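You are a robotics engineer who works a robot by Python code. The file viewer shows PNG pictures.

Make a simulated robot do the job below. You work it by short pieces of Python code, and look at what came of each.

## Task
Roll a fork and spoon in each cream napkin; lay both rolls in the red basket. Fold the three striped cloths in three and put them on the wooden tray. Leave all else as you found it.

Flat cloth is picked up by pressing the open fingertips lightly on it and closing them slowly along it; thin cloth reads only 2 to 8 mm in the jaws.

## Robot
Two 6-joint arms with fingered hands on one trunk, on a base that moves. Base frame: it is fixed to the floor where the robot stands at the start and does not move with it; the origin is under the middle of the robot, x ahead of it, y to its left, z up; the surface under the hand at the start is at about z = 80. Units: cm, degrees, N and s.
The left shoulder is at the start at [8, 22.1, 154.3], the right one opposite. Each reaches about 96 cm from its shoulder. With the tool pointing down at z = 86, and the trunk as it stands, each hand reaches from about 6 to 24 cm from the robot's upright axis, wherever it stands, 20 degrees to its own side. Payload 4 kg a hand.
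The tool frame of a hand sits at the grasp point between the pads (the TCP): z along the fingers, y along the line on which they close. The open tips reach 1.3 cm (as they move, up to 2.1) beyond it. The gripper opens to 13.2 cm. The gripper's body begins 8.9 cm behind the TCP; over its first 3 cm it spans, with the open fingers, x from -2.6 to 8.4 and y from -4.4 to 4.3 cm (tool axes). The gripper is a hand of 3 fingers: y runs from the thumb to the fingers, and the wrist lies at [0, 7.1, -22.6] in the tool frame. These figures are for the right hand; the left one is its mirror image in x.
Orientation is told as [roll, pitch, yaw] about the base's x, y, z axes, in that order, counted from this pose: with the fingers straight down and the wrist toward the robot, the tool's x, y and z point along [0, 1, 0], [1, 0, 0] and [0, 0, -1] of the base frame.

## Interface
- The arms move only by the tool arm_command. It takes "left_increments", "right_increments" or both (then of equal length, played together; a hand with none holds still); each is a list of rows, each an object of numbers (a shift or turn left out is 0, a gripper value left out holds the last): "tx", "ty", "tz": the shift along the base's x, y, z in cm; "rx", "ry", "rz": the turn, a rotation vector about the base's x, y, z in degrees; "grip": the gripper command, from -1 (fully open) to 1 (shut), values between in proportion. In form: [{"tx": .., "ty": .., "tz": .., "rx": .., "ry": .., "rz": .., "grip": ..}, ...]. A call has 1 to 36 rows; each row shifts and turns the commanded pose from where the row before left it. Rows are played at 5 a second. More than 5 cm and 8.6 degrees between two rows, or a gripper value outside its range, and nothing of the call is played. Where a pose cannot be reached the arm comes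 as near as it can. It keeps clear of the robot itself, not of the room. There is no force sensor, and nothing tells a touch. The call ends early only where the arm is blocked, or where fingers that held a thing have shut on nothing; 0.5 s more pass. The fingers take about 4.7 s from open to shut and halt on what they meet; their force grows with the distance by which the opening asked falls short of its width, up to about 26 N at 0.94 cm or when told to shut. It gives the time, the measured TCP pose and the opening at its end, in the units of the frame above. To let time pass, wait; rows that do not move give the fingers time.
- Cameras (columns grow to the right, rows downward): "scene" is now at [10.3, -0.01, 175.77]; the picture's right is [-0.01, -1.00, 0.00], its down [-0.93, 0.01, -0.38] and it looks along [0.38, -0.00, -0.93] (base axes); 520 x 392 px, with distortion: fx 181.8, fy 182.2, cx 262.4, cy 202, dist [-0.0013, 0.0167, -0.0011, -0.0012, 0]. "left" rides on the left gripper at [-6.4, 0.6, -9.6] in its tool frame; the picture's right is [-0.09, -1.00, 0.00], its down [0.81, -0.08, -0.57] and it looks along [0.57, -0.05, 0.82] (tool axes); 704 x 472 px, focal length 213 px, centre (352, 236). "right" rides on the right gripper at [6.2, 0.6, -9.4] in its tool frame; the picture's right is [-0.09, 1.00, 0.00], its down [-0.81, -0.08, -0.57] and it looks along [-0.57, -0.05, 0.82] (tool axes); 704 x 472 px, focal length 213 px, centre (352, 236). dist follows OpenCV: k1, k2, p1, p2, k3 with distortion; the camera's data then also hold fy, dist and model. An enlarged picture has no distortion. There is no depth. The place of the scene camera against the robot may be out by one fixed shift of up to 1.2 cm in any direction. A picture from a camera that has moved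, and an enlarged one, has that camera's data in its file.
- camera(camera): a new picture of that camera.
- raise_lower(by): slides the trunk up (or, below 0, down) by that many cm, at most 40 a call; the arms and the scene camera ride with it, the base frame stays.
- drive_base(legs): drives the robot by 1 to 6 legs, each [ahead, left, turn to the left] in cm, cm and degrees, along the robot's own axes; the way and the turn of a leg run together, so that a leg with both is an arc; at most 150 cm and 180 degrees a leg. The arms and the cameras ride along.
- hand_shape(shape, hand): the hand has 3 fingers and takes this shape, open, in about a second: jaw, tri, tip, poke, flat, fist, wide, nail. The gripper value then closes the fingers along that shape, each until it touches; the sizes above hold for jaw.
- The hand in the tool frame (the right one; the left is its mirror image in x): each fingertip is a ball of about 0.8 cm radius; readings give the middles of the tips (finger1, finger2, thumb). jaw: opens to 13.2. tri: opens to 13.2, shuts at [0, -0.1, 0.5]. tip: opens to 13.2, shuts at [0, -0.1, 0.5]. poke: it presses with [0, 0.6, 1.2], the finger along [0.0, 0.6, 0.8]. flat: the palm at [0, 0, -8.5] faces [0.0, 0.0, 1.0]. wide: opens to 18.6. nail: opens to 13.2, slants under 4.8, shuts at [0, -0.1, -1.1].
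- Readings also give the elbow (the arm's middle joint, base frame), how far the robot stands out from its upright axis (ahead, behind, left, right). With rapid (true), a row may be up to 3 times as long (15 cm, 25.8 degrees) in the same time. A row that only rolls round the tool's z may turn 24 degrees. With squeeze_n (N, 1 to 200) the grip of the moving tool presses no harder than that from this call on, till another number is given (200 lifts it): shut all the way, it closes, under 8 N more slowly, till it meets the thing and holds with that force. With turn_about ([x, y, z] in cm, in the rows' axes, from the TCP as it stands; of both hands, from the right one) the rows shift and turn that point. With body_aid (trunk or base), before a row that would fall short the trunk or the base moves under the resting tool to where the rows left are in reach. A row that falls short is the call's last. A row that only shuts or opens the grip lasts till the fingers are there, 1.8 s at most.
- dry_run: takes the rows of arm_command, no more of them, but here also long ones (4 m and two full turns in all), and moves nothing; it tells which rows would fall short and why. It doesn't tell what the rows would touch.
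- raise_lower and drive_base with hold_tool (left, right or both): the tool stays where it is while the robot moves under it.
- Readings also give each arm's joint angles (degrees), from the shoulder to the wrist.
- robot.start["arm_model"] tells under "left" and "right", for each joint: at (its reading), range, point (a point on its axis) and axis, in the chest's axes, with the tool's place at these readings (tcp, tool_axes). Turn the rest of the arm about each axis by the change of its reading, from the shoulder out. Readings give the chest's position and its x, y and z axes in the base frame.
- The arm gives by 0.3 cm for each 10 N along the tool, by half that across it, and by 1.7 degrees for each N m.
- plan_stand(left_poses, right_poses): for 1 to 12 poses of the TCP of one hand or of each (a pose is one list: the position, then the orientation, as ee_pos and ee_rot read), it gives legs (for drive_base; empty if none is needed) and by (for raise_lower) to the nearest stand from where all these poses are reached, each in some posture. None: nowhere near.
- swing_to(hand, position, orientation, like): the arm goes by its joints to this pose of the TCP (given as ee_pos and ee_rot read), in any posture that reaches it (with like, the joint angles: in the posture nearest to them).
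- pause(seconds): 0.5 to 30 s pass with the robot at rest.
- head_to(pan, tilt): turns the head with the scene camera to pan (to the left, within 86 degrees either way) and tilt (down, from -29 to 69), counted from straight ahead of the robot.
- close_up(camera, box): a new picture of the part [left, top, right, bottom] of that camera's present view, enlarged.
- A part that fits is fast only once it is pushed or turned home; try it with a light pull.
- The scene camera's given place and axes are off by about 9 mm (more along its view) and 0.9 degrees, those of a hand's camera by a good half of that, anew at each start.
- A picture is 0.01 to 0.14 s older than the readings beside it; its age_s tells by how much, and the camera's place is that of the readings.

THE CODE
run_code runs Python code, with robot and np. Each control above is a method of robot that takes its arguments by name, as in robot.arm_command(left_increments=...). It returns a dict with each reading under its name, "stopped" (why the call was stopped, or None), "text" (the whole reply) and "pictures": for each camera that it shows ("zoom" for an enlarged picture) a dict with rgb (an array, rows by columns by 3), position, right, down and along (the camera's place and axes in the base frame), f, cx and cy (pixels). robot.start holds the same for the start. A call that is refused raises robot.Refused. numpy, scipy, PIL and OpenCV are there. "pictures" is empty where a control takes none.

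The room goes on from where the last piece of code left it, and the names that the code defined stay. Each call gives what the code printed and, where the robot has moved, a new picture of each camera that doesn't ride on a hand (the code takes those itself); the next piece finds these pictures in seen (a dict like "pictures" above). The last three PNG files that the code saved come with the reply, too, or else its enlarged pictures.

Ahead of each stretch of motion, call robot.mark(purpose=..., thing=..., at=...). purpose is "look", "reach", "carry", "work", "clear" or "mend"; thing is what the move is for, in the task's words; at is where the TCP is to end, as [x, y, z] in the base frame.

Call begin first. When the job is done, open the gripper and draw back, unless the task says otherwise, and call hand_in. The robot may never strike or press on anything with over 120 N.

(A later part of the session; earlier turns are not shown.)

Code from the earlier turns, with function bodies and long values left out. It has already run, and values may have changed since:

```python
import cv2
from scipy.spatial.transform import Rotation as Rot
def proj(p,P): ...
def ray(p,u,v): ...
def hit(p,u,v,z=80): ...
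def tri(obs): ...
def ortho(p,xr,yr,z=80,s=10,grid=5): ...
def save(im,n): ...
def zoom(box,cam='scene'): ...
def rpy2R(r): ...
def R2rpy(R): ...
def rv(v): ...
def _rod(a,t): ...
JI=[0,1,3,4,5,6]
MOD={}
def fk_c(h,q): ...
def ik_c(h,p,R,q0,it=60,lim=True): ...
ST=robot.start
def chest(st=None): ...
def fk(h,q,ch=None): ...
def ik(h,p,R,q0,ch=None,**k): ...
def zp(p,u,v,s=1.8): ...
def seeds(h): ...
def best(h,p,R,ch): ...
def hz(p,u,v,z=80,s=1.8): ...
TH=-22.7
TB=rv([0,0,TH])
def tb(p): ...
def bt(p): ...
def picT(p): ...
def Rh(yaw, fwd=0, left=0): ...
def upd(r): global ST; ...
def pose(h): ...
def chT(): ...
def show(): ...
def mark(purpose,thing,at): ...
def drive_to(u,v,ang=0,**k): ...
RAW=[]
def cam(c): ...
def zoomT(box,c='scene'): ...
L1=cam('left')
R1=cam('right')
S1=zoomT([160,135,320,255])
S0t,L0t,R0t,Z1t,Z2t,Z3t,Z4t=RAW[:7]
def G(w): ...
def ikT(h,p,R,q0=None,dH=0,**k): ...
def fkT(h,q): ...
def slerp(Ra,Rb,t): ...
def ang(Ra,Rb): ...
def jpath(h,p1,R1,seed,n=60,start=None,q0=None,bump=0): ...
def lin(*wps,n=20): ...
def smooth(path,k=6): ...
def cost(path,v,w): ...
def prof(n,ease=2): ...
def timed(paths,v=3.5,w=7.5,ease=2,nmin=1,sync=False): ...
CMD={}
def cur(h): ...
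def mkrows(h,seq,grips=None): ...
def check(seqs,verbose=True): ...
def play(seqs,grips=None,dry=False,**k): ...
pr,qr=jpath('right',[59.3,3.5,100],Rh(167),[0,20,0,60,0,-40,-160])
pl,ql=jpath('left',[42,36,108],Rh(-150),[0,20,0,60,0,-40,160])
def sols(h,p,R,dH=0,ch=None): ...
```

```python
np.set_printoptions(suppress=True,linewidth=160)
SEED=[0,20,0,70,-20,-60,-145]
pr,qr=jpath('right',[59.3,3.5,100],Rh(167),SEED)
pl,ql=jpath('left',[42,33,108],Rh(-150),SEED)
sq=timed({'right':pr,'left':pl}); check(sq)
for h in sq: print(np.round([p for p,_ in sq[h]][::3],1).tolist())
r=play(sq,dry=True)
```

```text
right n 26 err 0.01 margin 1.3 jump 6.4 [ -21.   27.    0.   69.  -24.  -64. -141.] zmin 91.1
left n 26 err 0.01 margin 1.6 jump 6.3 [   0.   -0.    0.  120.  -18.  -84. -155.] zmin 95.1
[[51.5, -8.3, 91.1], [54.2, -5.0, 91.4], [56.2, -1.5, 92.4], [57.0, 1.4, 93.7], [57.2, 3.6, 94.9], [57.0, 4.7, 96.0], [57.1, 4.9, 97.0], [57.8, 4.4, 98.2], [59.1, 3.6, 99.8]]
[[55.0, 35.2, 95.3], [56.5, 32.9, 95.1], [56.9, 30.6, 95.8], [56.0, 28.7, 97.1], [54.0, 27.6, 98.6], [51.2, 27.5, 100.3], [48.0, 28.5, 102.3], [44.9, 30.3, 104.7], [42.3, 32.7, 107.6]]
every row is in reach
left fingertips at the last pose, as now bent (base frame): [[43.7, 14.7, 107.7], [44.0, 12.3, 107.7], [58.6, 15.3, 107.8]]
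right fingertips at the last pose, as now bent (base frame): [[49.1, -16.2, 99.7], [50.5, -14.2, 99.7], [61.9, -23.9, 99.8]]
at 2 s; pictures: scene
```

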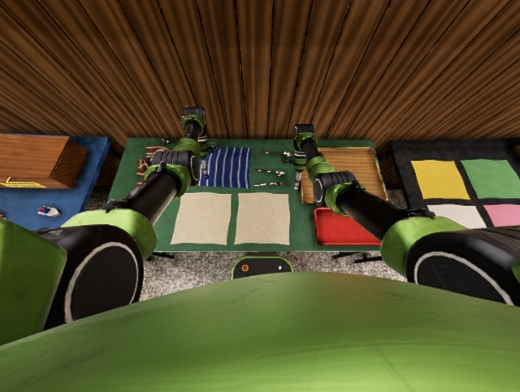

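```python
mark('reach','spoon',[59.3,3.5,91])
upd(robot.hand_shape(shape='nail',hand='right'))
play(sq,{'right':2.8,'left':6.0})
upd(robot.raise_lower(by=-9)); CMD.clear(); show(); print(ST['right_fingertips'],ST['left_fingertips'])
L2=cam('left'); R2=cam('right'); S2=zoomT([160,135,340,270])
save(L2['rgb'],'l.png'); save(R2['rgb'],'r.png'); save(cv2.resize(S2['rgb'],None,fx=1.8,fy=1.8,interpolation=cv2.INTER_CUBIC),'a.png')
```

```text
right at [ 59.11   3.39 100.08] off [-0.18 -0.11  0.07] ang 0.2 w 2.78 t 9.2
left at [ 41.79  32.94 108.15] off [-0.21 -0.07  0.15] ang 0.2 w 5.98 t 9.2
left [41.81 32.95 99.23] [  -0.1    0.  -149.8] w 5.98 jaw q [-0.4, -0.4, 0.0, 121.2, -18.8, -84.9, -154.6]
right [59.16  3.41 91.16] [  0.   -0.1 166.9] w 2.78 nail q [-20.7, 26.7, 0.0, 70.4, -23.8, -64.4, -141.4]
robot [-6.92  6.54] 0.6 H 145.24 t 10.8
[[1.12, 2.26, -1.14], [-1.27, 2.19, -1.12], [0.02, -2.3, -1.17]] [[-1.15, 3.8, 0.58], [1.16, 3.75, 0.44], [0.0, -3.92, 0.38]]
at 11 s; pictures: scene, l.png, r.png, a.png
```

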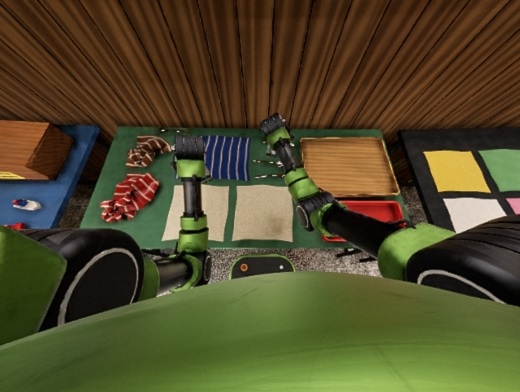

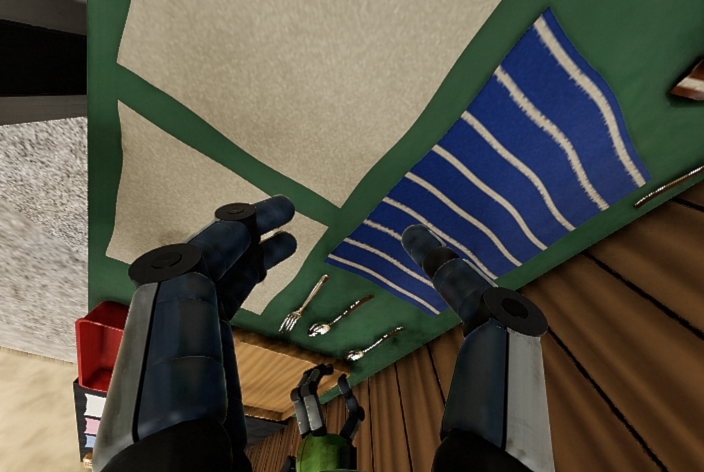

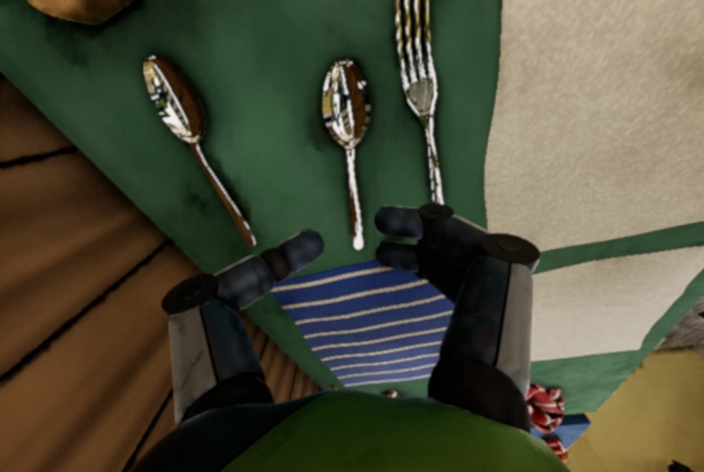

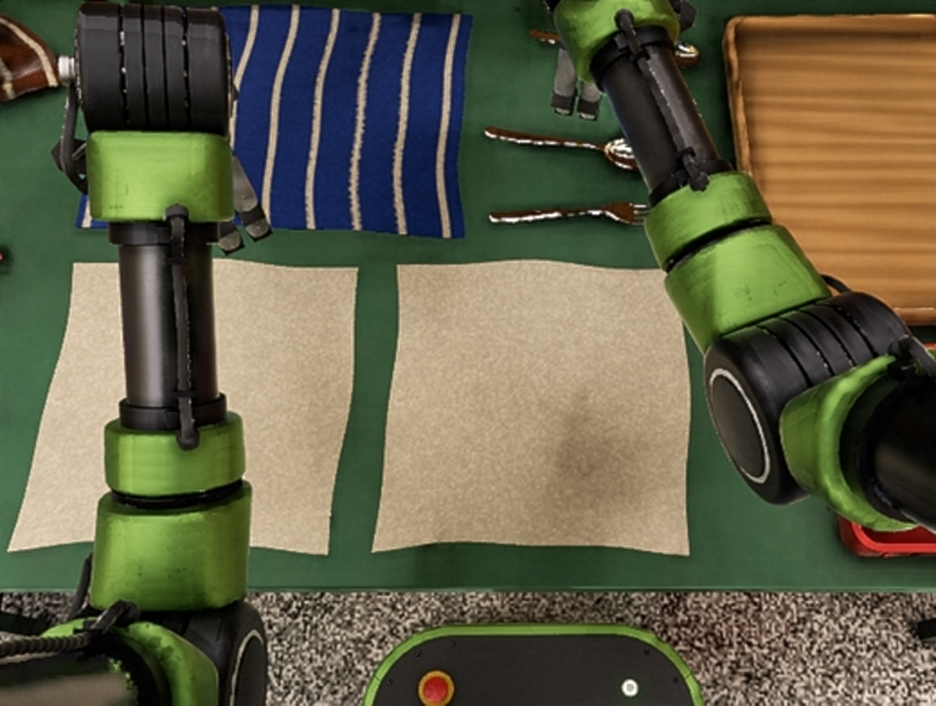

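```python
from scipy.optimize import least_squares
OBS={
 'nRfr':[(R0t,209,237),(R1,290,152),zp(S1,748,346),zp(Z2t,329,595),(L2,260,315),zp(Z4t,902,252)],
 'nRfl':[zp(S1,456,342),zp(S2,397,264),(L2,328,227),zp(Z4t,694,171)],
 'nRnr':[(R1,17,167),zp(S1,757,645),zp(S2,689,556),(L2,105,256),zp(Z4t,824,470)],
 'nRnl':[zp(S1,431,642),zp(S2,371,552),(L2,117,99),zp(Z4t,599,375)],
 'nLfr':[(L1,467,59),zp(S1,416,346),zp(S2,358,268),(L2,340,208),zp(Z4t,667,162)],
 'nLfl':[(L0t,345,194),(L1,396,279),zp(Z1t,300,576),zp(S2,73,263),zp(Z4t,479,89)],
 'nLnl':[(L1,555,293),zp(S1,59,642),zp(S2,7,551),zp(Z4t,361,275)],
 'nLnr':[zp(S1,386,645),zp(S2,328,555),(L2,117,63),zp(Z4t,569,363)],
 'bnl':[(L0t,316,183),(L1,373,280),zp(Z1t,316,527),zp(S2,76,227),(L2,549,7)],
 'bnr':[(R0t,238,28),zp(S1,526,313),zp(S2,465,237),(L2,325,260),zp(Z2t,58,445)],
 'bfr':[(R0t,544,148),zp(S1,535,76),zp(S2,472,15),(L2,438,316),zp(Z2t,184,141)],
 'bfl':[(L2,650,182),zp(Z1t,481,254),(R2,344,386)],
}
FREE={
 'sp1tip':[(R0t,303,261),(R1,420,128),(R2,344,59)],
 'sp2tip':[(R0t,391,304),(R1,557,171),(R2,149,55)],
 'sp1end':[(R0t,390,112),(R2,359,250),zp(S2,484,131),zp(S1,547,200),(L2,373,296)],
 'sp2end':[(R2,254,246),zp(S1,595,97),(L2,403,327)],
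 'f1end':[(R0t,266,75),zp(S1,550,292),zp(S2,488,218),(L2,327,275)],
}
CAL={c:np.zeros(6) for c in ('scene','left','right')}
def fix(p,x=None):
    x=CAL[p['cam']] if x is None else x; q=dict(p)
    if p['cam']=='scene':
        a=p['st']['robot x, y, heading'][2]-TH+p['st']['head pan, tilt'][0]; F=rv([0,0,a])@rv([0,p['st']['head pan, tilt'][1]-67.7,0])
    else: F=TB.T@rpy2R(p['st'][p['cam']+'_ee_rot'])
    q['position']=p['position']+F@x[:3]; Rr=rv(F@x[3:])
    for k in ('right','down','along'): q[k]=Rr@p[k]
    return q
def ba(extra=None):
    nO=list(OBS); nF=list(FREE)
    x0=np.r_[np.zeros(18),80.1,np.concatenate([hit(*OBS[k][0])[:2] for k in nO]),np.concatenate([hit(*FREE[k][0],z=80.5) for k in nF])]
    def res(x,v=False):
        c={'scene':x[:6],'left':x[6:12],'right':x[12:18]}; out=[]
        pts={k:np.r_[x[19+2*i:21+2*i],x[18]] for i,k in enumerate(nO)}; o=19+2*len(nO)
        pts.update({k:x[o+3*i:o+3*i+3] for i,k in enumerate(nF)})
        for k,L in {**OBS,**FREE}.items():
            e=[(proj(fix(p,c[p['cam']]),pts[k])-[u,w]) for p,u,w in L]
            if v: print(k,np.round(pts[k],2),np.round(np.linalg.norm(e,axis=1),1))
            out+=list(np.ravel(e)/(1.0 if k in OBS else 1.5))
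        out+=list(x[:3]/0.9)+list(x[3:6]/0.7)+list(x[6:9]/0.35)+list(x[9:12]/0.4)+list(x[12:15]/0.35)+list(x[15:18]/0.4)
        if extra: out+=extra(x)
        return np.array(out)
    s=least_squares(res,x0,loss='soft_l1'); res(s.x,True)
    sd=np.sqrt(np.diag(np.linalg.inv(s.jac.T@s.jac)))
    CAL.update(scene=s.x[:6],left=s.x[6:12],right=s.x[12:18]); print({k:np.round(v,2) for k,v in CAL.items()},'z',s.x[18],sd[18]); return s
s=ba()
```

```text
nRfr [45.15 -6.52 80.16] [2.  0.4 1.  0.2 0.9 1.1]
nRfl [45.41 21.56 80.16] [0.7 0.8 0.6 1.2]
nRnr [16.97 -5.99 80.16] [0.1 0.4 0.2 0.7 0.1]
nRnl [17.01 22.12 80.16] [0.5 0.4 0.5 1.4]
nLfr [45.14 25.49 80.16] [2.  0.5 0.7 1.1 0.7]
nLfl [45.31 53.53 80.16] [0.6 0.4 2.5 1.2 0.9]
nLnl [16.85 54.18 80.16] [0.3 0.1 0.3 0.9]
nLnr [16.78 25.9  80.16] [0.7 0.1 0.  0.7]
bnl [49.18 54.16 80.16] [1.7 0.8 0.3 1.3 0.5]
bnr [48.5  14.84 80.16] [1.3 1.2 0.9 2.3 0.6]
bfr [76.75 15.01 80.16] [0.5 1.1 0.6 5.3 0.6]
bfl [77.59 53.92 80.16] [1.4 1.4 0.4]
sp1tip [57.05 -5.09 81.77] [0.9 0.6 1. ]
sp2tip [70.59 -9.76 81.51] [4.6 0.7 1.1]
sp1end [61.26 13.25 80.59] [0.3 1.  0.6 0.2 0.7]
sp2end [73.88  8.52 80.55] [0.2 0.6 0.6]
f1end [50.73 12.61 80.49] [0.1 0.6 0.2 0.3]
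{'scene': array([-0.67,  1.15, -2.37, -0.22,  0.04,  0.27]), 'left': array([-0.36,  0.03,  0.27,  0.05, -0.16, -0.18]), 'right': array([ 0.79,  0.05, -1.31,  0.08,  0.02, -0.35])} z 80.16049850614012 0.49861492941804914
at 11 s; pictures: none, as the robot has not moved
```

```python
def tips(h,st=None):
    st=st or ST; p=bt(st[h+'_ee_pos']); R=TB.T@rpy2R(st[h+'_ee_rot']); return np.array(st[h+'_fingertips'])@R.T+p
def crop(p,box,s=4,marks=()):
    l,t,r,b=box; im=cv2.resize(p['rgb'][t:b,l:r],None,fx=s,fy=s,interpolation=cv2.INTER_CUBIC)
    im=(255*(im/255.)**0.6).astype(np.uint8)
    for q,P,rad,col in marks:
        uv=proj(q,P); d=np.linalg.norm(P-q['position'])
        if np.isfinite(uv).all(): cv2.circle(im,(int((uv[0]-l+.5)*s),int((uv[1]-t+.5)*s)),max(2,int(rad/d*q['f']*s)),col,1)
    return im
def tm(p,h): return [(p,P,0.8,(255,255,0)) for P in tips(h,p['st'])]+[(fix(p),P,0.8,(255,0,0)) for P in tips(h,p['st'])]
save(np.vstack([crop(R1,(190,170,530,290),3,tm(R1,'right')),crop(R2,(190,170,530,290),3,tm(R2,'right'))]),'r.png')
save(np.vstack([crop(L1,(170,170,510,290),3,tm(L1,'left')),crop(L2,(170,170,510,290),3,tm(L2,'left'))]),'l.png')
```

```text
at 11 s; pictures: r.png, l.png
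```

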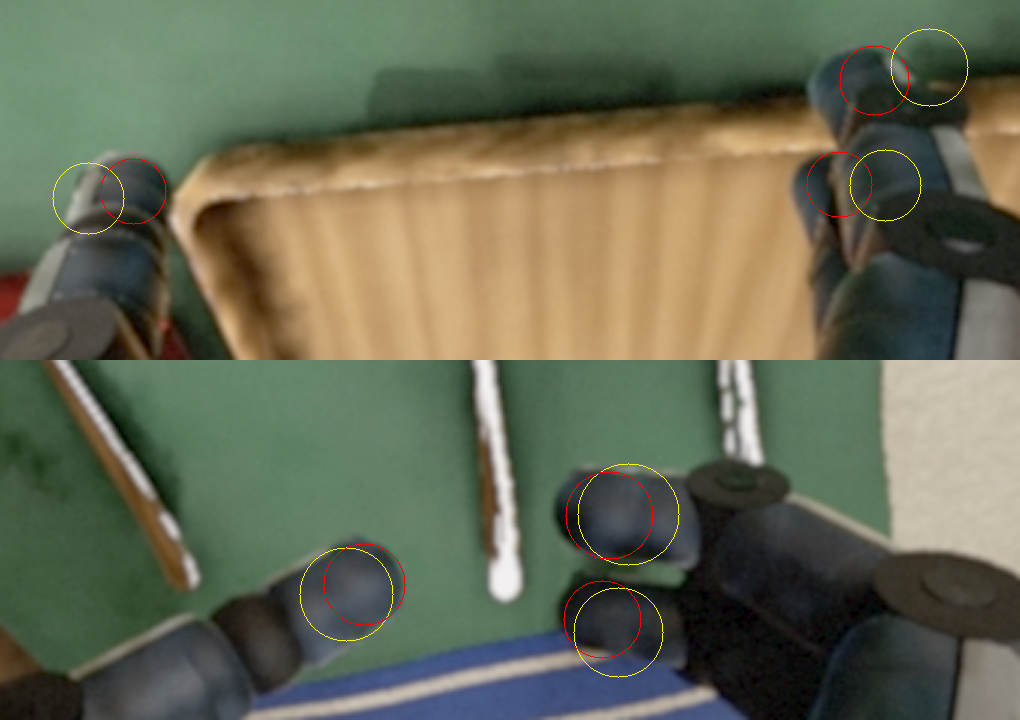

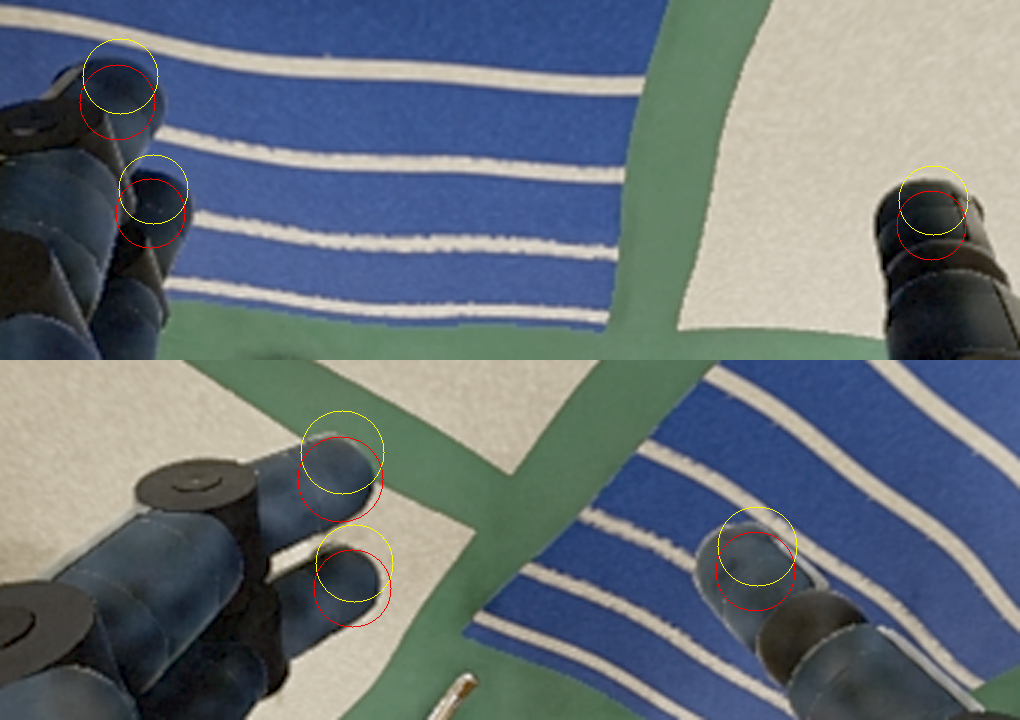

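```python
TIPOBS=[]
def addtips(p,h,l,t,pts,s=3,dy=0):
    for P,(x,y) in zip(tips(h,p['st']),pts): TIPOBS.append((p,P,l+x/s-.5,t+(y-dy)/s-.5))
addtips(R1,'right',190,170,[(845,88),(828,190),(129,190)])
addtips(R2,'right',190,170,[(602,514),(598,622),(360,580)],dy=360)
addtips(L1,'left',170,170,[(126,97),(157,206),(920,218)])
addtips(L2,'left',170,170,[(332,478),(343,583),(740,568)],dy=360)
def ex(x):
    c={'scene':x[:6],'left':x[6:12],'right':x[12:18]}
    return list(np.ravel([proj(fix(p,c[p['cam']]),P)-[u,v] for p,P,u,v in TIPOBS])/1.5)
s=ba(ex); print(np.round(np.array(ex(s.x))*1.5,1))
save(np.hstack([ortho(fix(R2),(44,78),(-14,18),z=80.6,s=18),ortho(fix(S2),(44,78),(-14,18),z=80.6,s=18)]),'a.png')
```

```text
nRfr [45.24 -6.5  80.41] [2.  0.3 0.8 0.3 1.  1.1]
nRfl [45.44 21.58 80.41] [0.5 0.7 0.3 1.2]
nRnr [17.02 -6.04 80.41] [0.1 0.5 0.2 1.2 0.1]
nRnl [17.02 22.1  80.41] [0.4 0.5 0.7 1.4]
nLfr [45.15 25.48 80.41] [1.4 0.6 0.6 0.6 0.6]
nLfl [45.25 53.49 80.41] [0.5 0.3 2.4 1.4 0.8]
nLnl [16.82 54.13 80.41] [0.6 0.1 0.4 0.9]
nLnr [16.79 25.89 80.41] [0.5 0.3 0.2 0.8]
bnl [49.15 54.15 80.41] [2.1 1.1 0.1 1.2 0.9]
bnr [48.56 14.85 80.41] [0.9 1.  0.7 2.4 0.5]
bfr [76.66 15.08 80.41] [0.9 1.2 0.7 5.8 0.2]
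bfl [77.44 53.94 80.41] [1.5 1.2 0.2]
sp1tip [57.06 -5.07 81.96] [1.6 1.2 2. ]
sp2tip [70.57 -9.71 81.68] [5.4 0.3 1.4]
sp1end [61.27 13.29 80.76] [0.4 0.3 0.4 0.2 0.8]
sp2end [73.85  8.58 80.75] [0.4 0.7 0.2]
f1end [50.8  12.63 80.69] [0.  0.4 0.3 0.1]
{'scene': array([-0.44,  1.14, -2.07, -0.25,  0.16,  0.36]), 'left': array([-0.42, -0.1 ,  0.04, -0.09, -0.06, -0.22]), 'right': array([ 0.88,  0.2 , -1.42,  0.33, -0.15, -0.48])} z 80.40923217188882 0.12089510094637204
[ 6.6 -1.9  1.1 -1.7  1.1 -0.2 -0.3  0.6 -0.9 -1.4 -0.1  0.7 -1.9  0.3 -1.7  0.3 -0.2  1.   2.1 -1.2  2.2 -0.3  2.  -0.4]
at 11 s; pictures: a.png
```

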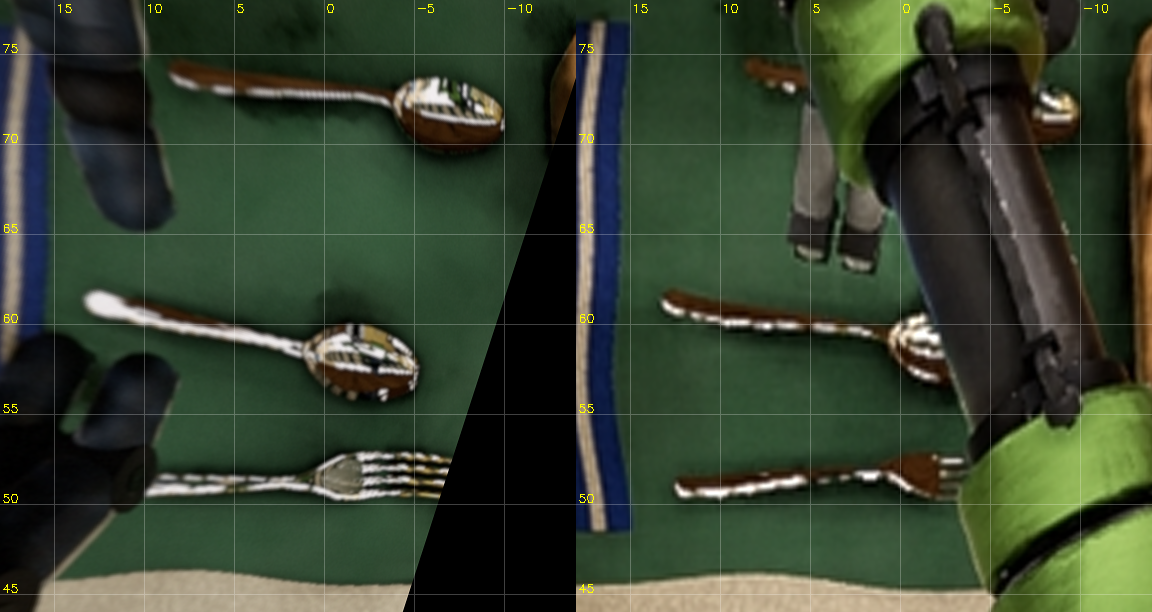

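```python
def go(targets,grips=None,v=3.5,w=7.5,ease=2,nmin=1,sm=6,dry=False,sync=False,**k):
    paths={h:(smooth(lin(cur(h),*wp),sm) if len(wp)>1 and sm else lin(cur(h),*wp)) for h,wp in targets.items()}
    sq=timed(paths,v,w,ease,nmin,sync)
    ok=check(sq,verbose=dry)
    if dry: return sq
    if not ok: check(sq); raise RuntimeError('not reachable')
    return play(sq,grips,**k)
def grip(ws,n=1,**k):
    return play({h:[cur(h)]*n for h in ws},ws,**k)
mark('reach','spoon',[59.2,4,79.9])
go({'right':[([59.25,4.0,84],Rh(167.2)),([59.25,4.0,80.4],Rh(167.2))]},v=2.2)
print(ST['right_fingertips'])
R3=cam('right'); save(crop(R3,(230,100,470,300),4,tm(R3,'right')[3:]),'r.png')
go({'right':[([59.25,4.0,79.8],Rh(167.2))]},v=0.4,ease=0)
print(ST['right_fingertips'])
```

```text
right at [59.23  3.99 80.34] off [-0.02 -0.01 -0.06] ang 0.2 w 2.78 t 12.6
[[1.12, 2.26, -1.14], [-1.27, 2.19, -1.12], [0.02, -2.3, -1.17]]
right at [59.27  4.   79.8 ] off [0.02 0.   0.  ] ang 0.3 w 2.78 t 13.4
[[1.12, 2.26, -1.14], [-1.27, 2.19, -1.12], [0.02, -2.3, -1.17]]
at 13 s; pictures: scene, r.png
```

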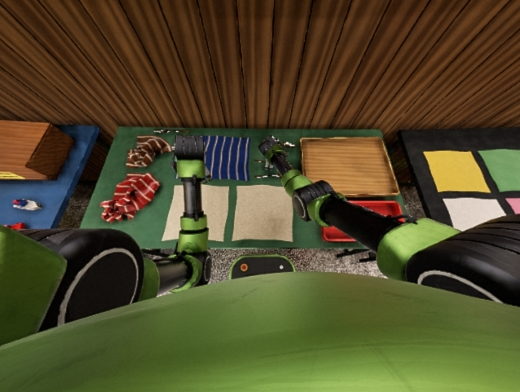

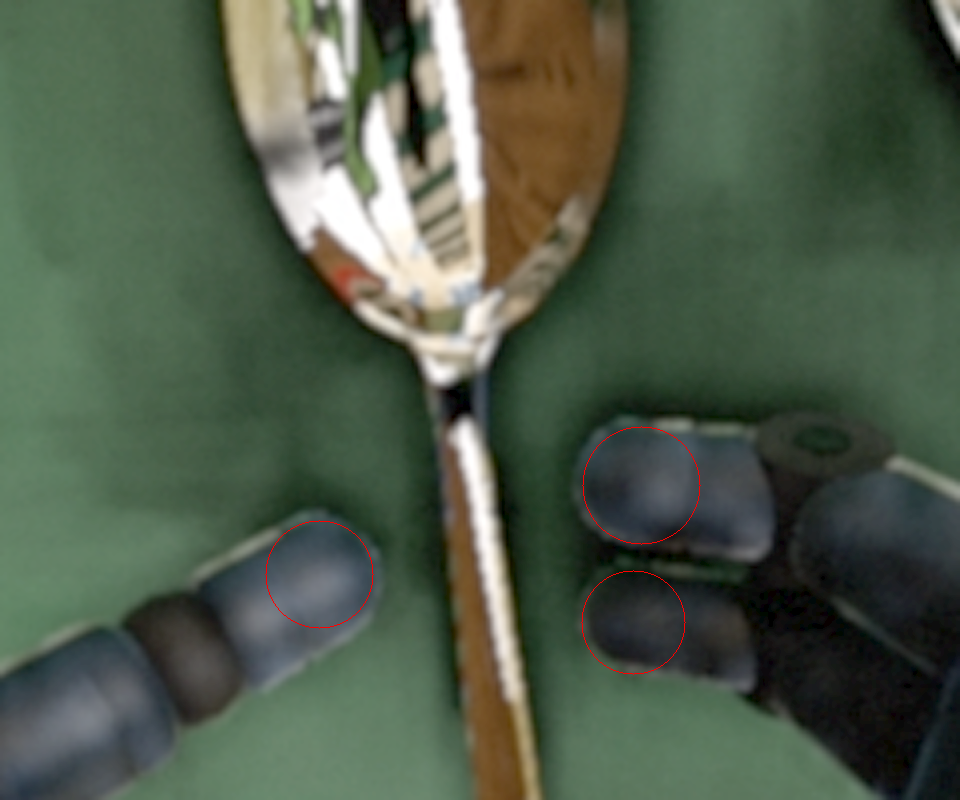

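```python
go({'right':[([59.25,4.0,79.55],Rh(167.2))]},v=0.4,ease=0)
print(ST['right_fingertips'])
grip({'right':0},squeeze_n=5); print(ST['right_fingertips'])
mark('carry','spoon',[37,7.5,81])
go({'right':[([59.25,4.0,83.5],Rh(167.2))]},v=0.8,ease=0); print(ST['right_fingertips'])
R4=cam('right'); save(R4['rgb'],'r.png')
L4=zoomT([260,260,440,400],'left'); save(L4['rgb'],'l.png')
```

```text
right at [59.28  4.   79.74] off [ 0.03 -0.    0.19] ang 0.4 w 2.83 t 13.9
[[1.12, 2.26, -1.14], [-1.27, 2.19, -1.12], [0.0, -2.27, -1.22]]
right at [59.26  4.01 79.55] off [0.01 0.01 0.  ] ang 0.1 w 0.0 t 15.9
[[1.21, 0.55, -1.22], [-1.13, 0.48, -1.18], [0.03, -0.75, -1.43]]
STOPPED: stopped in row 5 (right hand): the held thing left the tool; the commanded pose is now the measured one
t: 17.3
left_ee_pos: [51.25, 14.27, 99.19]
left_ee_rot: [-0.1, 0.0, -172.5]
left_gripper_width: 5.98
left_shape: jaw
left_fingertips: [[-1.15, 3.8, 0.58], [1.16, 3.75, 0.44], [0.0, -3.92, 0.38]]
left_joint angles: [-0.4, -0.5, 0.0, 121.1, -18.8, -84.7, -154.6]
left_elbow: [14.9, 25.3, 107.7]
right_ee_pos: [56.17, -19.12, 83.43]
right_ee_rot: [0.1, 0.0, 144.7]
right_gripper_width: 0.0
right_shape: 
[[1.22, 0.41, -1.08], [-1.22, 0.42, -1.1], [-0.01, -0.64, -1.43]]
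at 17 s; pictures: scene, r.png, l.png
```

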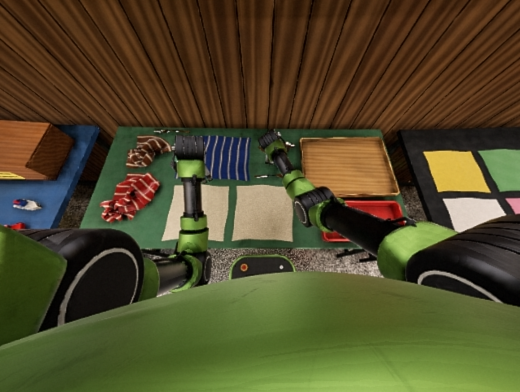

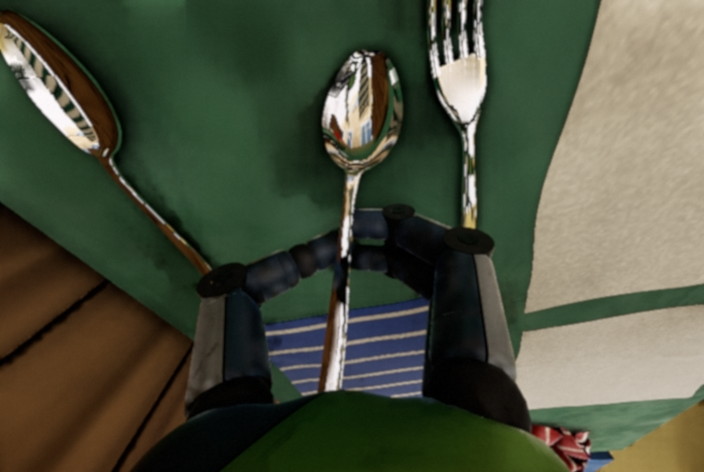

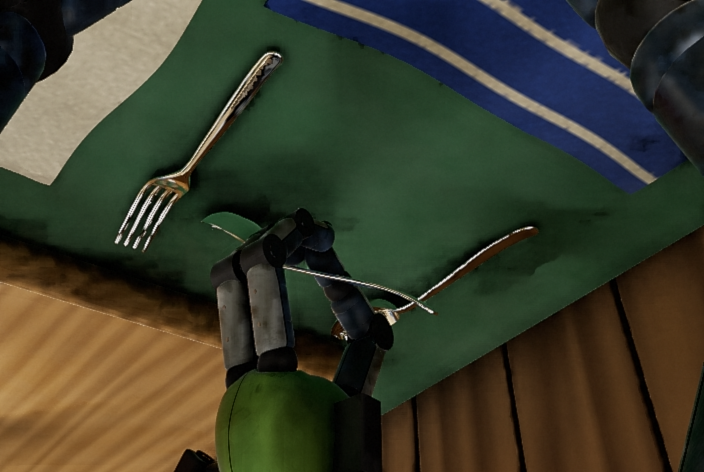

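```python
show()
print('end',tri([(fix(L4),436,313),(fix(zoomT([200,140,330,240])),0,0)])[0] if 0 else '')
S3=zoomT([230,135,310,195]); save(cv2.resize(S3['rgb'],None,fx=1.8,fy=1.8,interpolation=cv2.INTER_CUBIC),'a.png')
print('bowl tip',tri([(fix(L4),203,220),(fix(R4),368,50)]))
print('fork tines',tri([(fix(L4),133,247),(fix(R1),356,155)]))
print('fork neck',tri([(fix(L4),190,170),(fix(R4),470,128)]), tri([(fix(R2),429,120),(fix(R1),342,28),(fix(R4),470,128)]))
print('spoon neck (before)',tri([(fix(R2),351,148),(fix(R3),230+455/4,100+385/4),(fix(R0t),325,222),(fix(R1),446,28)]))
print('spoon2 neck',tri([(fix(R2),194,144),(fix(R4),108,160),(fix(R1),607,95)]))
```

```text
left [41.77 32.94 99.19] [  -0.1    0.  -149.8] w 5.98 jaw q [-0.4, -0.5, 0.0, 121.1, -18.8, -84.7, -154.6]
right [59.2   4.04 83.43] [  0.1   0.  167.4] w 0.0 nail q [-21.3, 29.1, 0.0, 53.5, -28.0, -51.4, -133.7]
robot [-6.92  6.54] 0.6 H 145.26 t 17.3
end 
bowl tip (array([55.56999982, -4.00588564, 80.51032563]), [0.20444443312982863, 0.20444443312983715])
fork tines (array([51.77822037, -6.6685556 , 82.47566191]), [0.15933231576994278, 0.1593323157699286])
fork neck (array([51.52262274,  1.08076045, 81.25194482]), [0.23539452916568926, 0.23539452916570147]) (array([51.06707446,  1.34715315, 80.51770985]), [0.2609327572893293, 0.41701056130803826, 0.17306991906521668])
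spoon neck (before) (array([58.48558049,  1.13189428, 81.47777078]), [0.17447652557907842, 0.23481215580478002, 0.060914678878055614, 0.11637366465034271])
spoon2 neck (array([71.81018676, -3.72154717, 81.49144994]), [0.02349533203475052, 0.020587425394401917, 0.042404651325988744])
at 17 s; pictures: a.png
```

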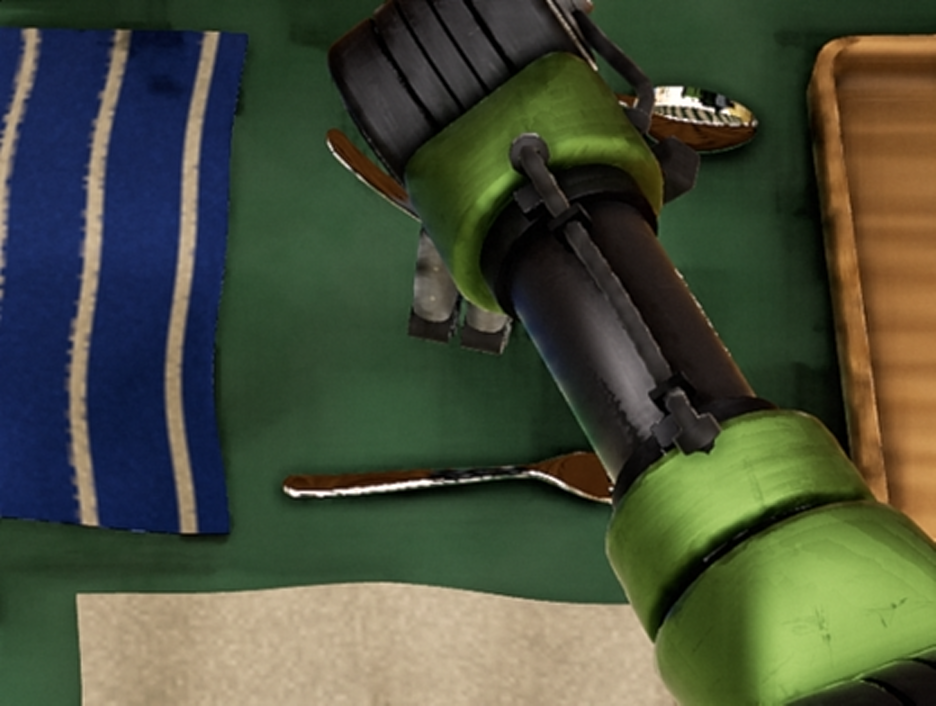

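```python
E,e=tri([(fix(L4),436,313),zp(fix(S3),331,132)]); print(E,e)
Bt=np.array([55.57,-4.0,80.51]); d=(E-Bt); d[2]=0; d/=np.linalg.norm(d); nrm=np.array([d[1],-d[0],0]); print('dir',np.degrees(np.arctan2(d[0],d[1])))
def onplane(p,u,v,P,n):
    r=ray(p,u,v); return p['position']+r*((P-p['position'])@n)/(r@n)
prof2=[]
for u,v in [(203,220),(215,213),(232,212),(250,218),(285,266),(310,272),(350,280),(380,286),(400,292),(420,302),(436,313)]:
    X=onplane(fix(L4),u,v,Bt,nrm); prof2.append([(X-Bt)@d,X[2]-Bt[2]])
prof2=np.array(prof2); print(np.round(prof2,2).tolist())
for a in (25,28,31,34):
    Q=prof2@_rod(np.array([0,0,1.]),np.radians(-a))[:2,:2].T; print(a,np.round(Q-[0,Q[:,1].min()],2).tolist())
save(crop(L4,(180,180,460,340),4),'l.png')
```

```text
[62.84612243 10.4011674  90.3453829 ] [0.056920001092355926, 0.05692000109235196]
dir 26.804974122822046
[[-0.27, -0.07], [0.66, -0.32], [2.11, 0.03], [3.67, 0.93], [6.75, 4.98], [8.53, 5.8], [11.19, 6.94], [13.05, 7.73], [14.23, 8.35], [15.34, 9.14], [16.18, 9.89]]
25 [[-0.28, 0.91], [0.47, 0.29], [1.92, 0.0], [3.72, 0.15], [8.22, 2.53], [10.18, 2.52], [13.07, 2.42], [15.1, 2.36], [16.42, 2.41], [17.76, 2.66], [18.84, 2.99]]
28 [[-0.27, 1.02], [0.43, 0.37], [1.88, 0.0], [3.68, 0.06], [8.3, 2.19], [10.26, 2.08], [13.14, 1.84], [15.15, 1.67], [16.48, 1.65], [17.83, 1.83], [18.93, 2.1]]
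31 [[-0.27, 1.17], [0.4, 0.47], [1.82, 0.03], [3.63, 0.0], [8.35, 1.89], [10.3, 1.68], [13.16, 1.28], [15.17, 1.0], [16.49, 0.92], [17.86, 1.02], [18.96, 1.24]]
34 [[-0.27, 1.37], [0.37, 0.64], [1.76, 0.13], [3.57, 0.0], [8.38, 1.64], [10.32, 1.32], [13.16, 0.78], [15.14, 0.4], [16.46, 0.25], [17.83, 0.28], [18.94, 0.43]]
at 17 s; pictures: l.png
```

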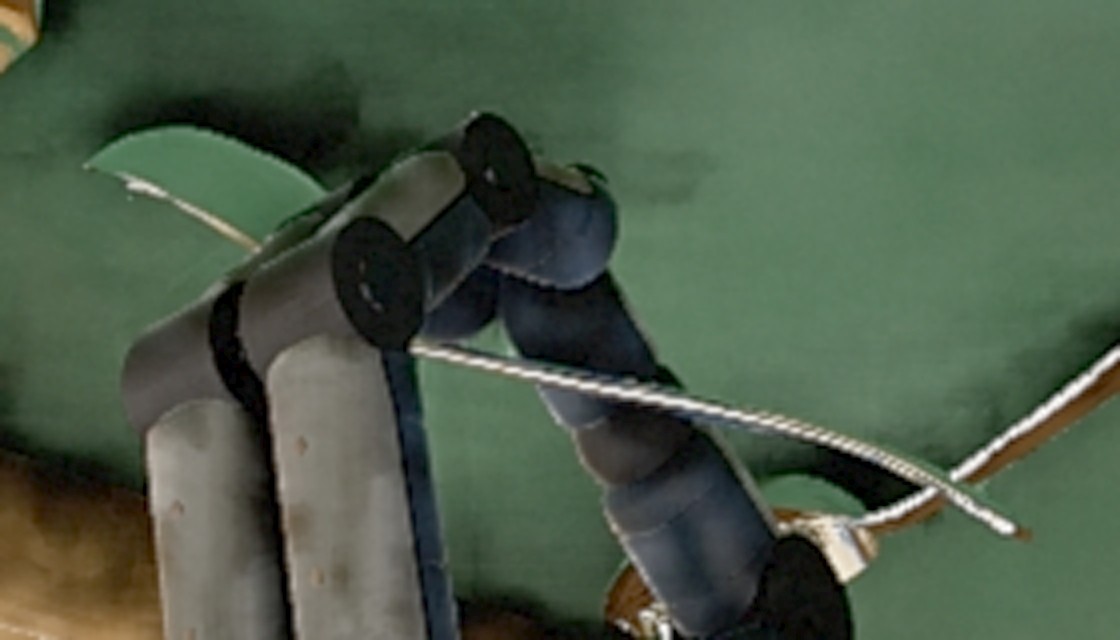

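```python
mark('mend','spoon',[59.2,4,79.9])
go({'right':[([59.22,4.0,79.9],Rh(163))]},v=0.9,ease=1)
grip({'right':2.6},squeeze_n=200)
R5=cam('right'); save(R5['rgb'],'r.png')
L5=zoomT([260,260,440,400],'left'); save(L5['rgb'],'l.png')
save(ortho(fix(R5),(50,68),(-8,14),z=81.5,s=30,grid=2),'a.png')
```

```text
right at [59.23  4.02 79.9 ] off [0.01 0.02 0.  ] ang 0.4 w 0.0 t 19.0
right at [59.23  3.98 79.91] off [ 0.01 -0.02  0.01] ang 0.4 w 2.6 t 19.9
at 20 s; pictures: scene, r.png, l.png, a.png
```

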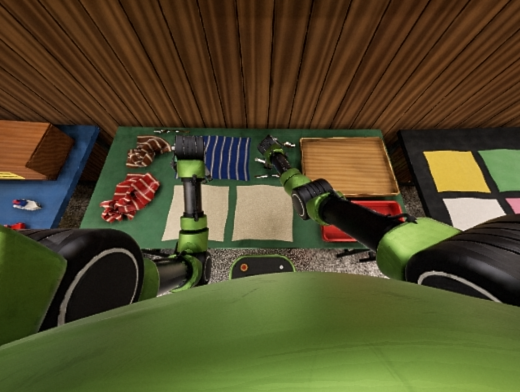

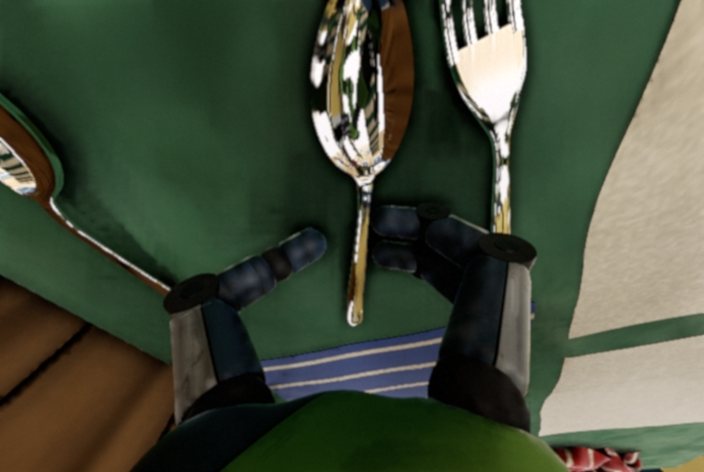

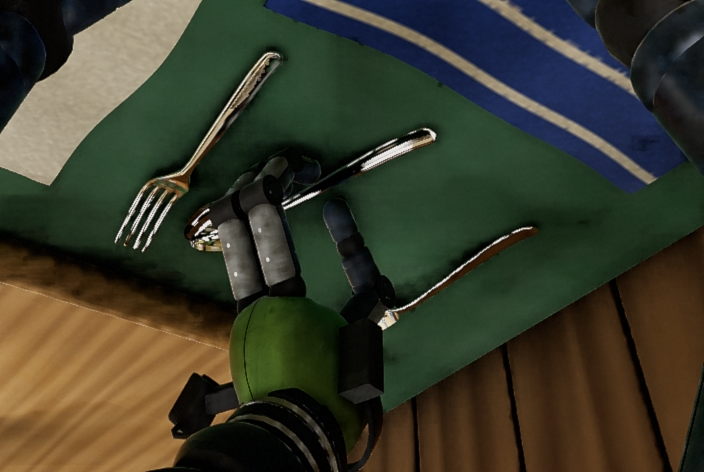

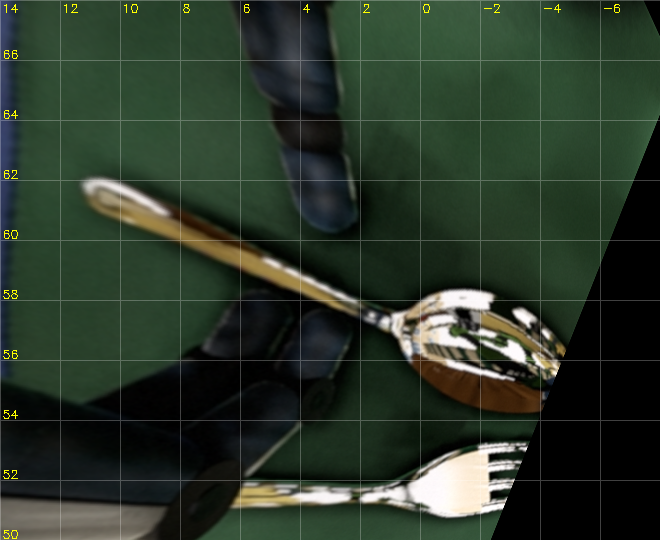

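```python
go({'right':[([58.15,3.1,80.35],Rh(157.5))]},v=1,w=3,ease=0)
grip({'right':0},squeeze_n=10); print(ST['right_fingertips'])
R6=cam('right'); save(crop(R6,(230,100,470,300),4),'r.png')
```

```text
right at [58.11  3.08 80.34] off [-0.04 -0.02 -0.01] ang 0.1 w 2.6 t 20.8
right at [58.12  3.08 80.36] off [-0.03 -0.02  0.01] ang 0.1 w 0.3 t 22.5
[[1.2, 0.93, -1.1], [-1.17, 0.85, -1.1], [0.02, -0.9, -1.3]]
at 23 s; pictures: scene, r.png
```

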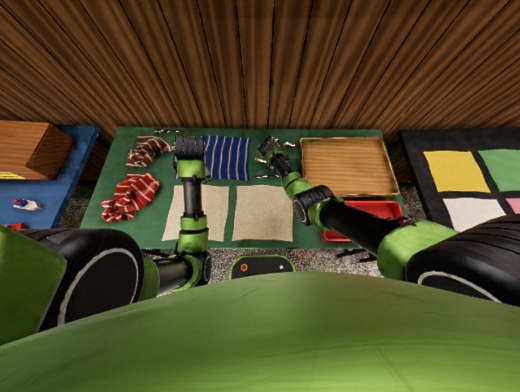

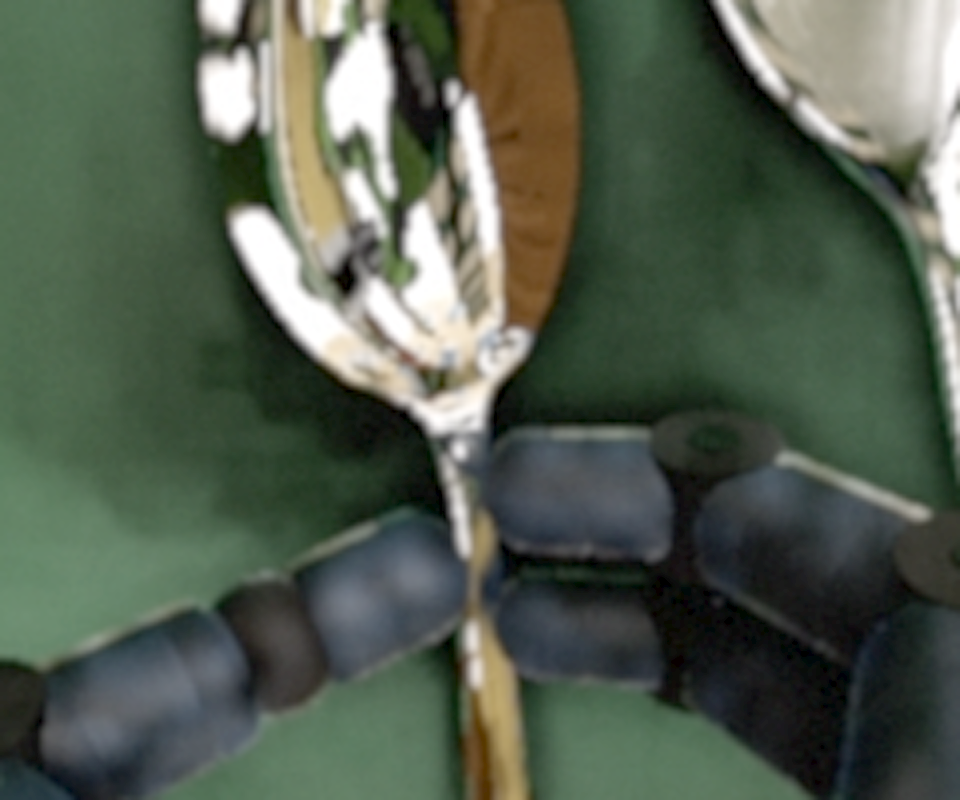

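```python
mark('carry','spoon',[37.7,6.8,80.7])
go({'right':[([58.15,3.1,83],Rh(157.5))]},v=0.9,ease=0)
print(ST['right_fingertips'])
go({'right':[([56,3.5,86],Rh(160)),([39,6.6,85.5],Rh(179)),([37.7,6.8,83.5],Rh(180)),([37.7,6.8,80.75],Rh(180))]},v=2.6,w=5)
R7=cam('right'); save(R7['rgb'],'r.png'); L7=cam('left'); save(L7['rgb'],'l.png')
```

```text
right at [58.24  3.12 83.01] off [0.09 0.02 0.01] ang 0.1 w 0.07 t 24.4
[[1.27, 0.84, -1.13], [-1.25, 0.75, -1.14], [-0.06, -0.66, -1.45]]
right at [37.73  6.85 80.82] off [0.03 0.05 0.07] ang 0.2 w 0.0 t 27.2
at 27 s; pictures: scene, r.png, l.png
```

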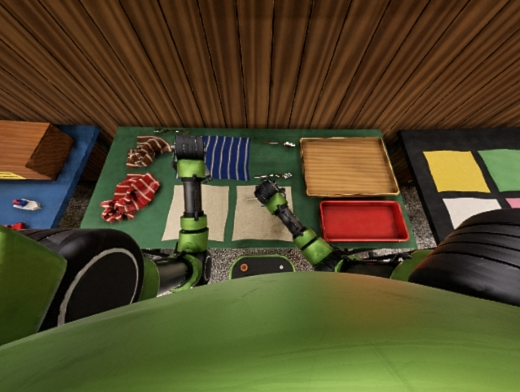

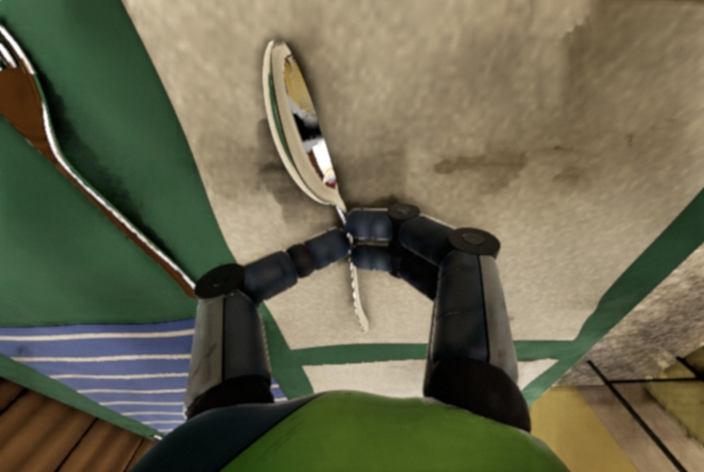

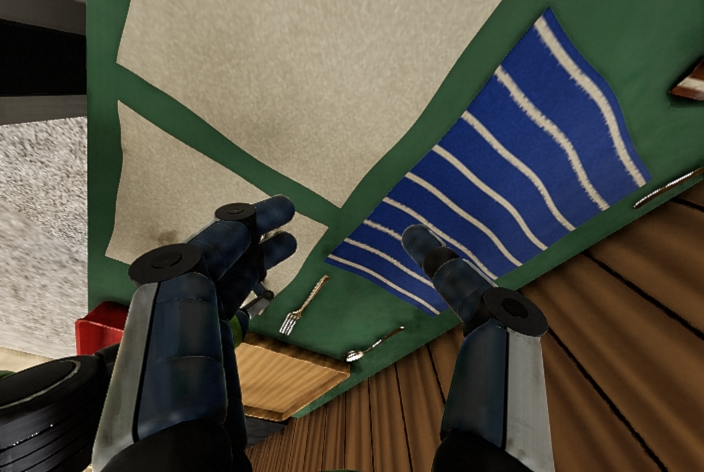

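```python
mark('clear','spoon',[37.7,6.8,85])
play({'right':[cur('right')]*3},{'right':[1.0,2.0,3.0]},squeeze_n=200)
go({'right':[([37.7,6.8,85],Rh(180))]},v=1.5,ease=1)
mark('reach','fork',[51.4,2.9,81])
go({'right':[([42,5.5,87],Rh(181)),([51.4,2.9,87],Rh(183))]},v=3)
R8=cam('right'); save(R8['rgb'],'r.png'); L8=zoomT([200,220,380,360],'left'); save(L8['rgb'],'l.png')
save(ortho(fix(R8),(28,60),(-10,24),z=81.3,s=24,grid=2),'a.png')
```

```text
right at [37.71  6.83 80.81] off [0.01 0.03 0.06] ang 0.3 w 2.88 t 29.0
right at [37.73  6.84 85.06] off [0.03 0.04 0.06] ang 0.3 w 2.92 t 30.3
right at [51.49  2.86 87.07] off [ 0.09 -0.04  0.07] ang 0.3 w 2.92 t 32.2
at 32 s; pictures: scene, r.png, l.png, a.png
```

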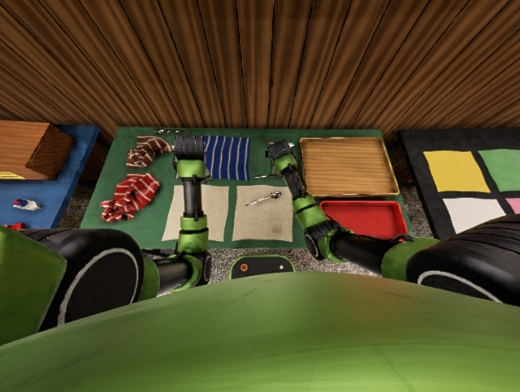

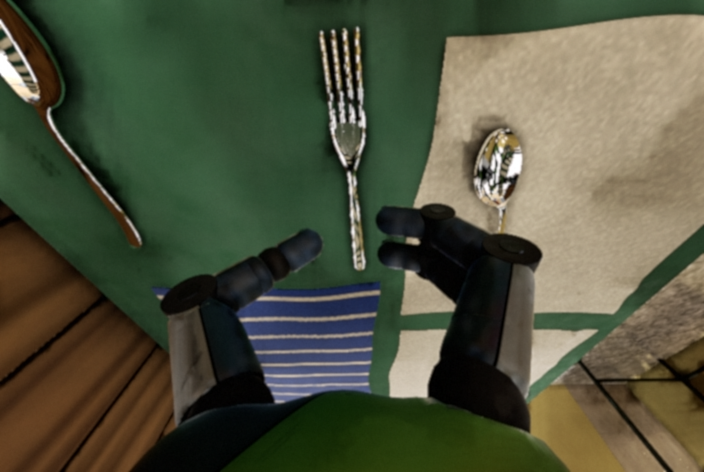

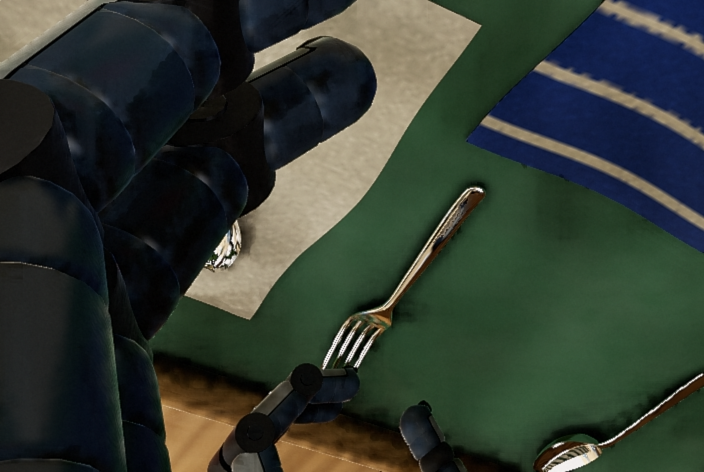

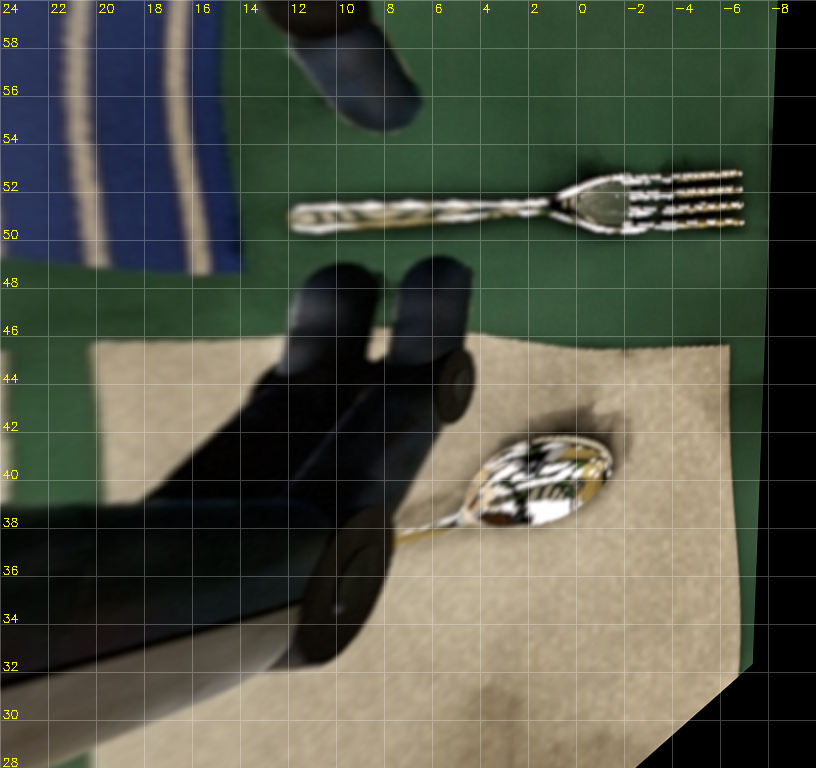

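```python
d=np.array([50.85-51.75,19.3,0]); d/=np.linalg.norm(d); nrm=np.array([d[1],-d[0],0])
for u,v in [(478,189),(463,207),(445,231),(425,258),(405,287),(388,308),(370,320),(355,335),(341,366)]:
    print(np.round(onplane(fix(L8),u,v,np.array([51.75,-6.7,81]),nrm),2))
S4=zoomT([225,165,305,225]); save(np.hstack([ortho(fix(S4),(28,56),(-10,24),z=80.6,s=20,grid=2)]),'a.png')
save(crop(L8,(300,170,520,390),4),'l.png')
```

```text
[50.85 12.62 80.85]
[50.93 10.9  80.82]
[51.03  8.8  81.01]
[51.14  6.37 81.27]
[51.26  3.9  81.73]
[51.36  1.56 81.78]
[51.51 -1.6  80.78]
[51.63 -4.18 80.42]
[51.7  -5.57 81.92]
at 32 s; pictures: a.png, l.png
```

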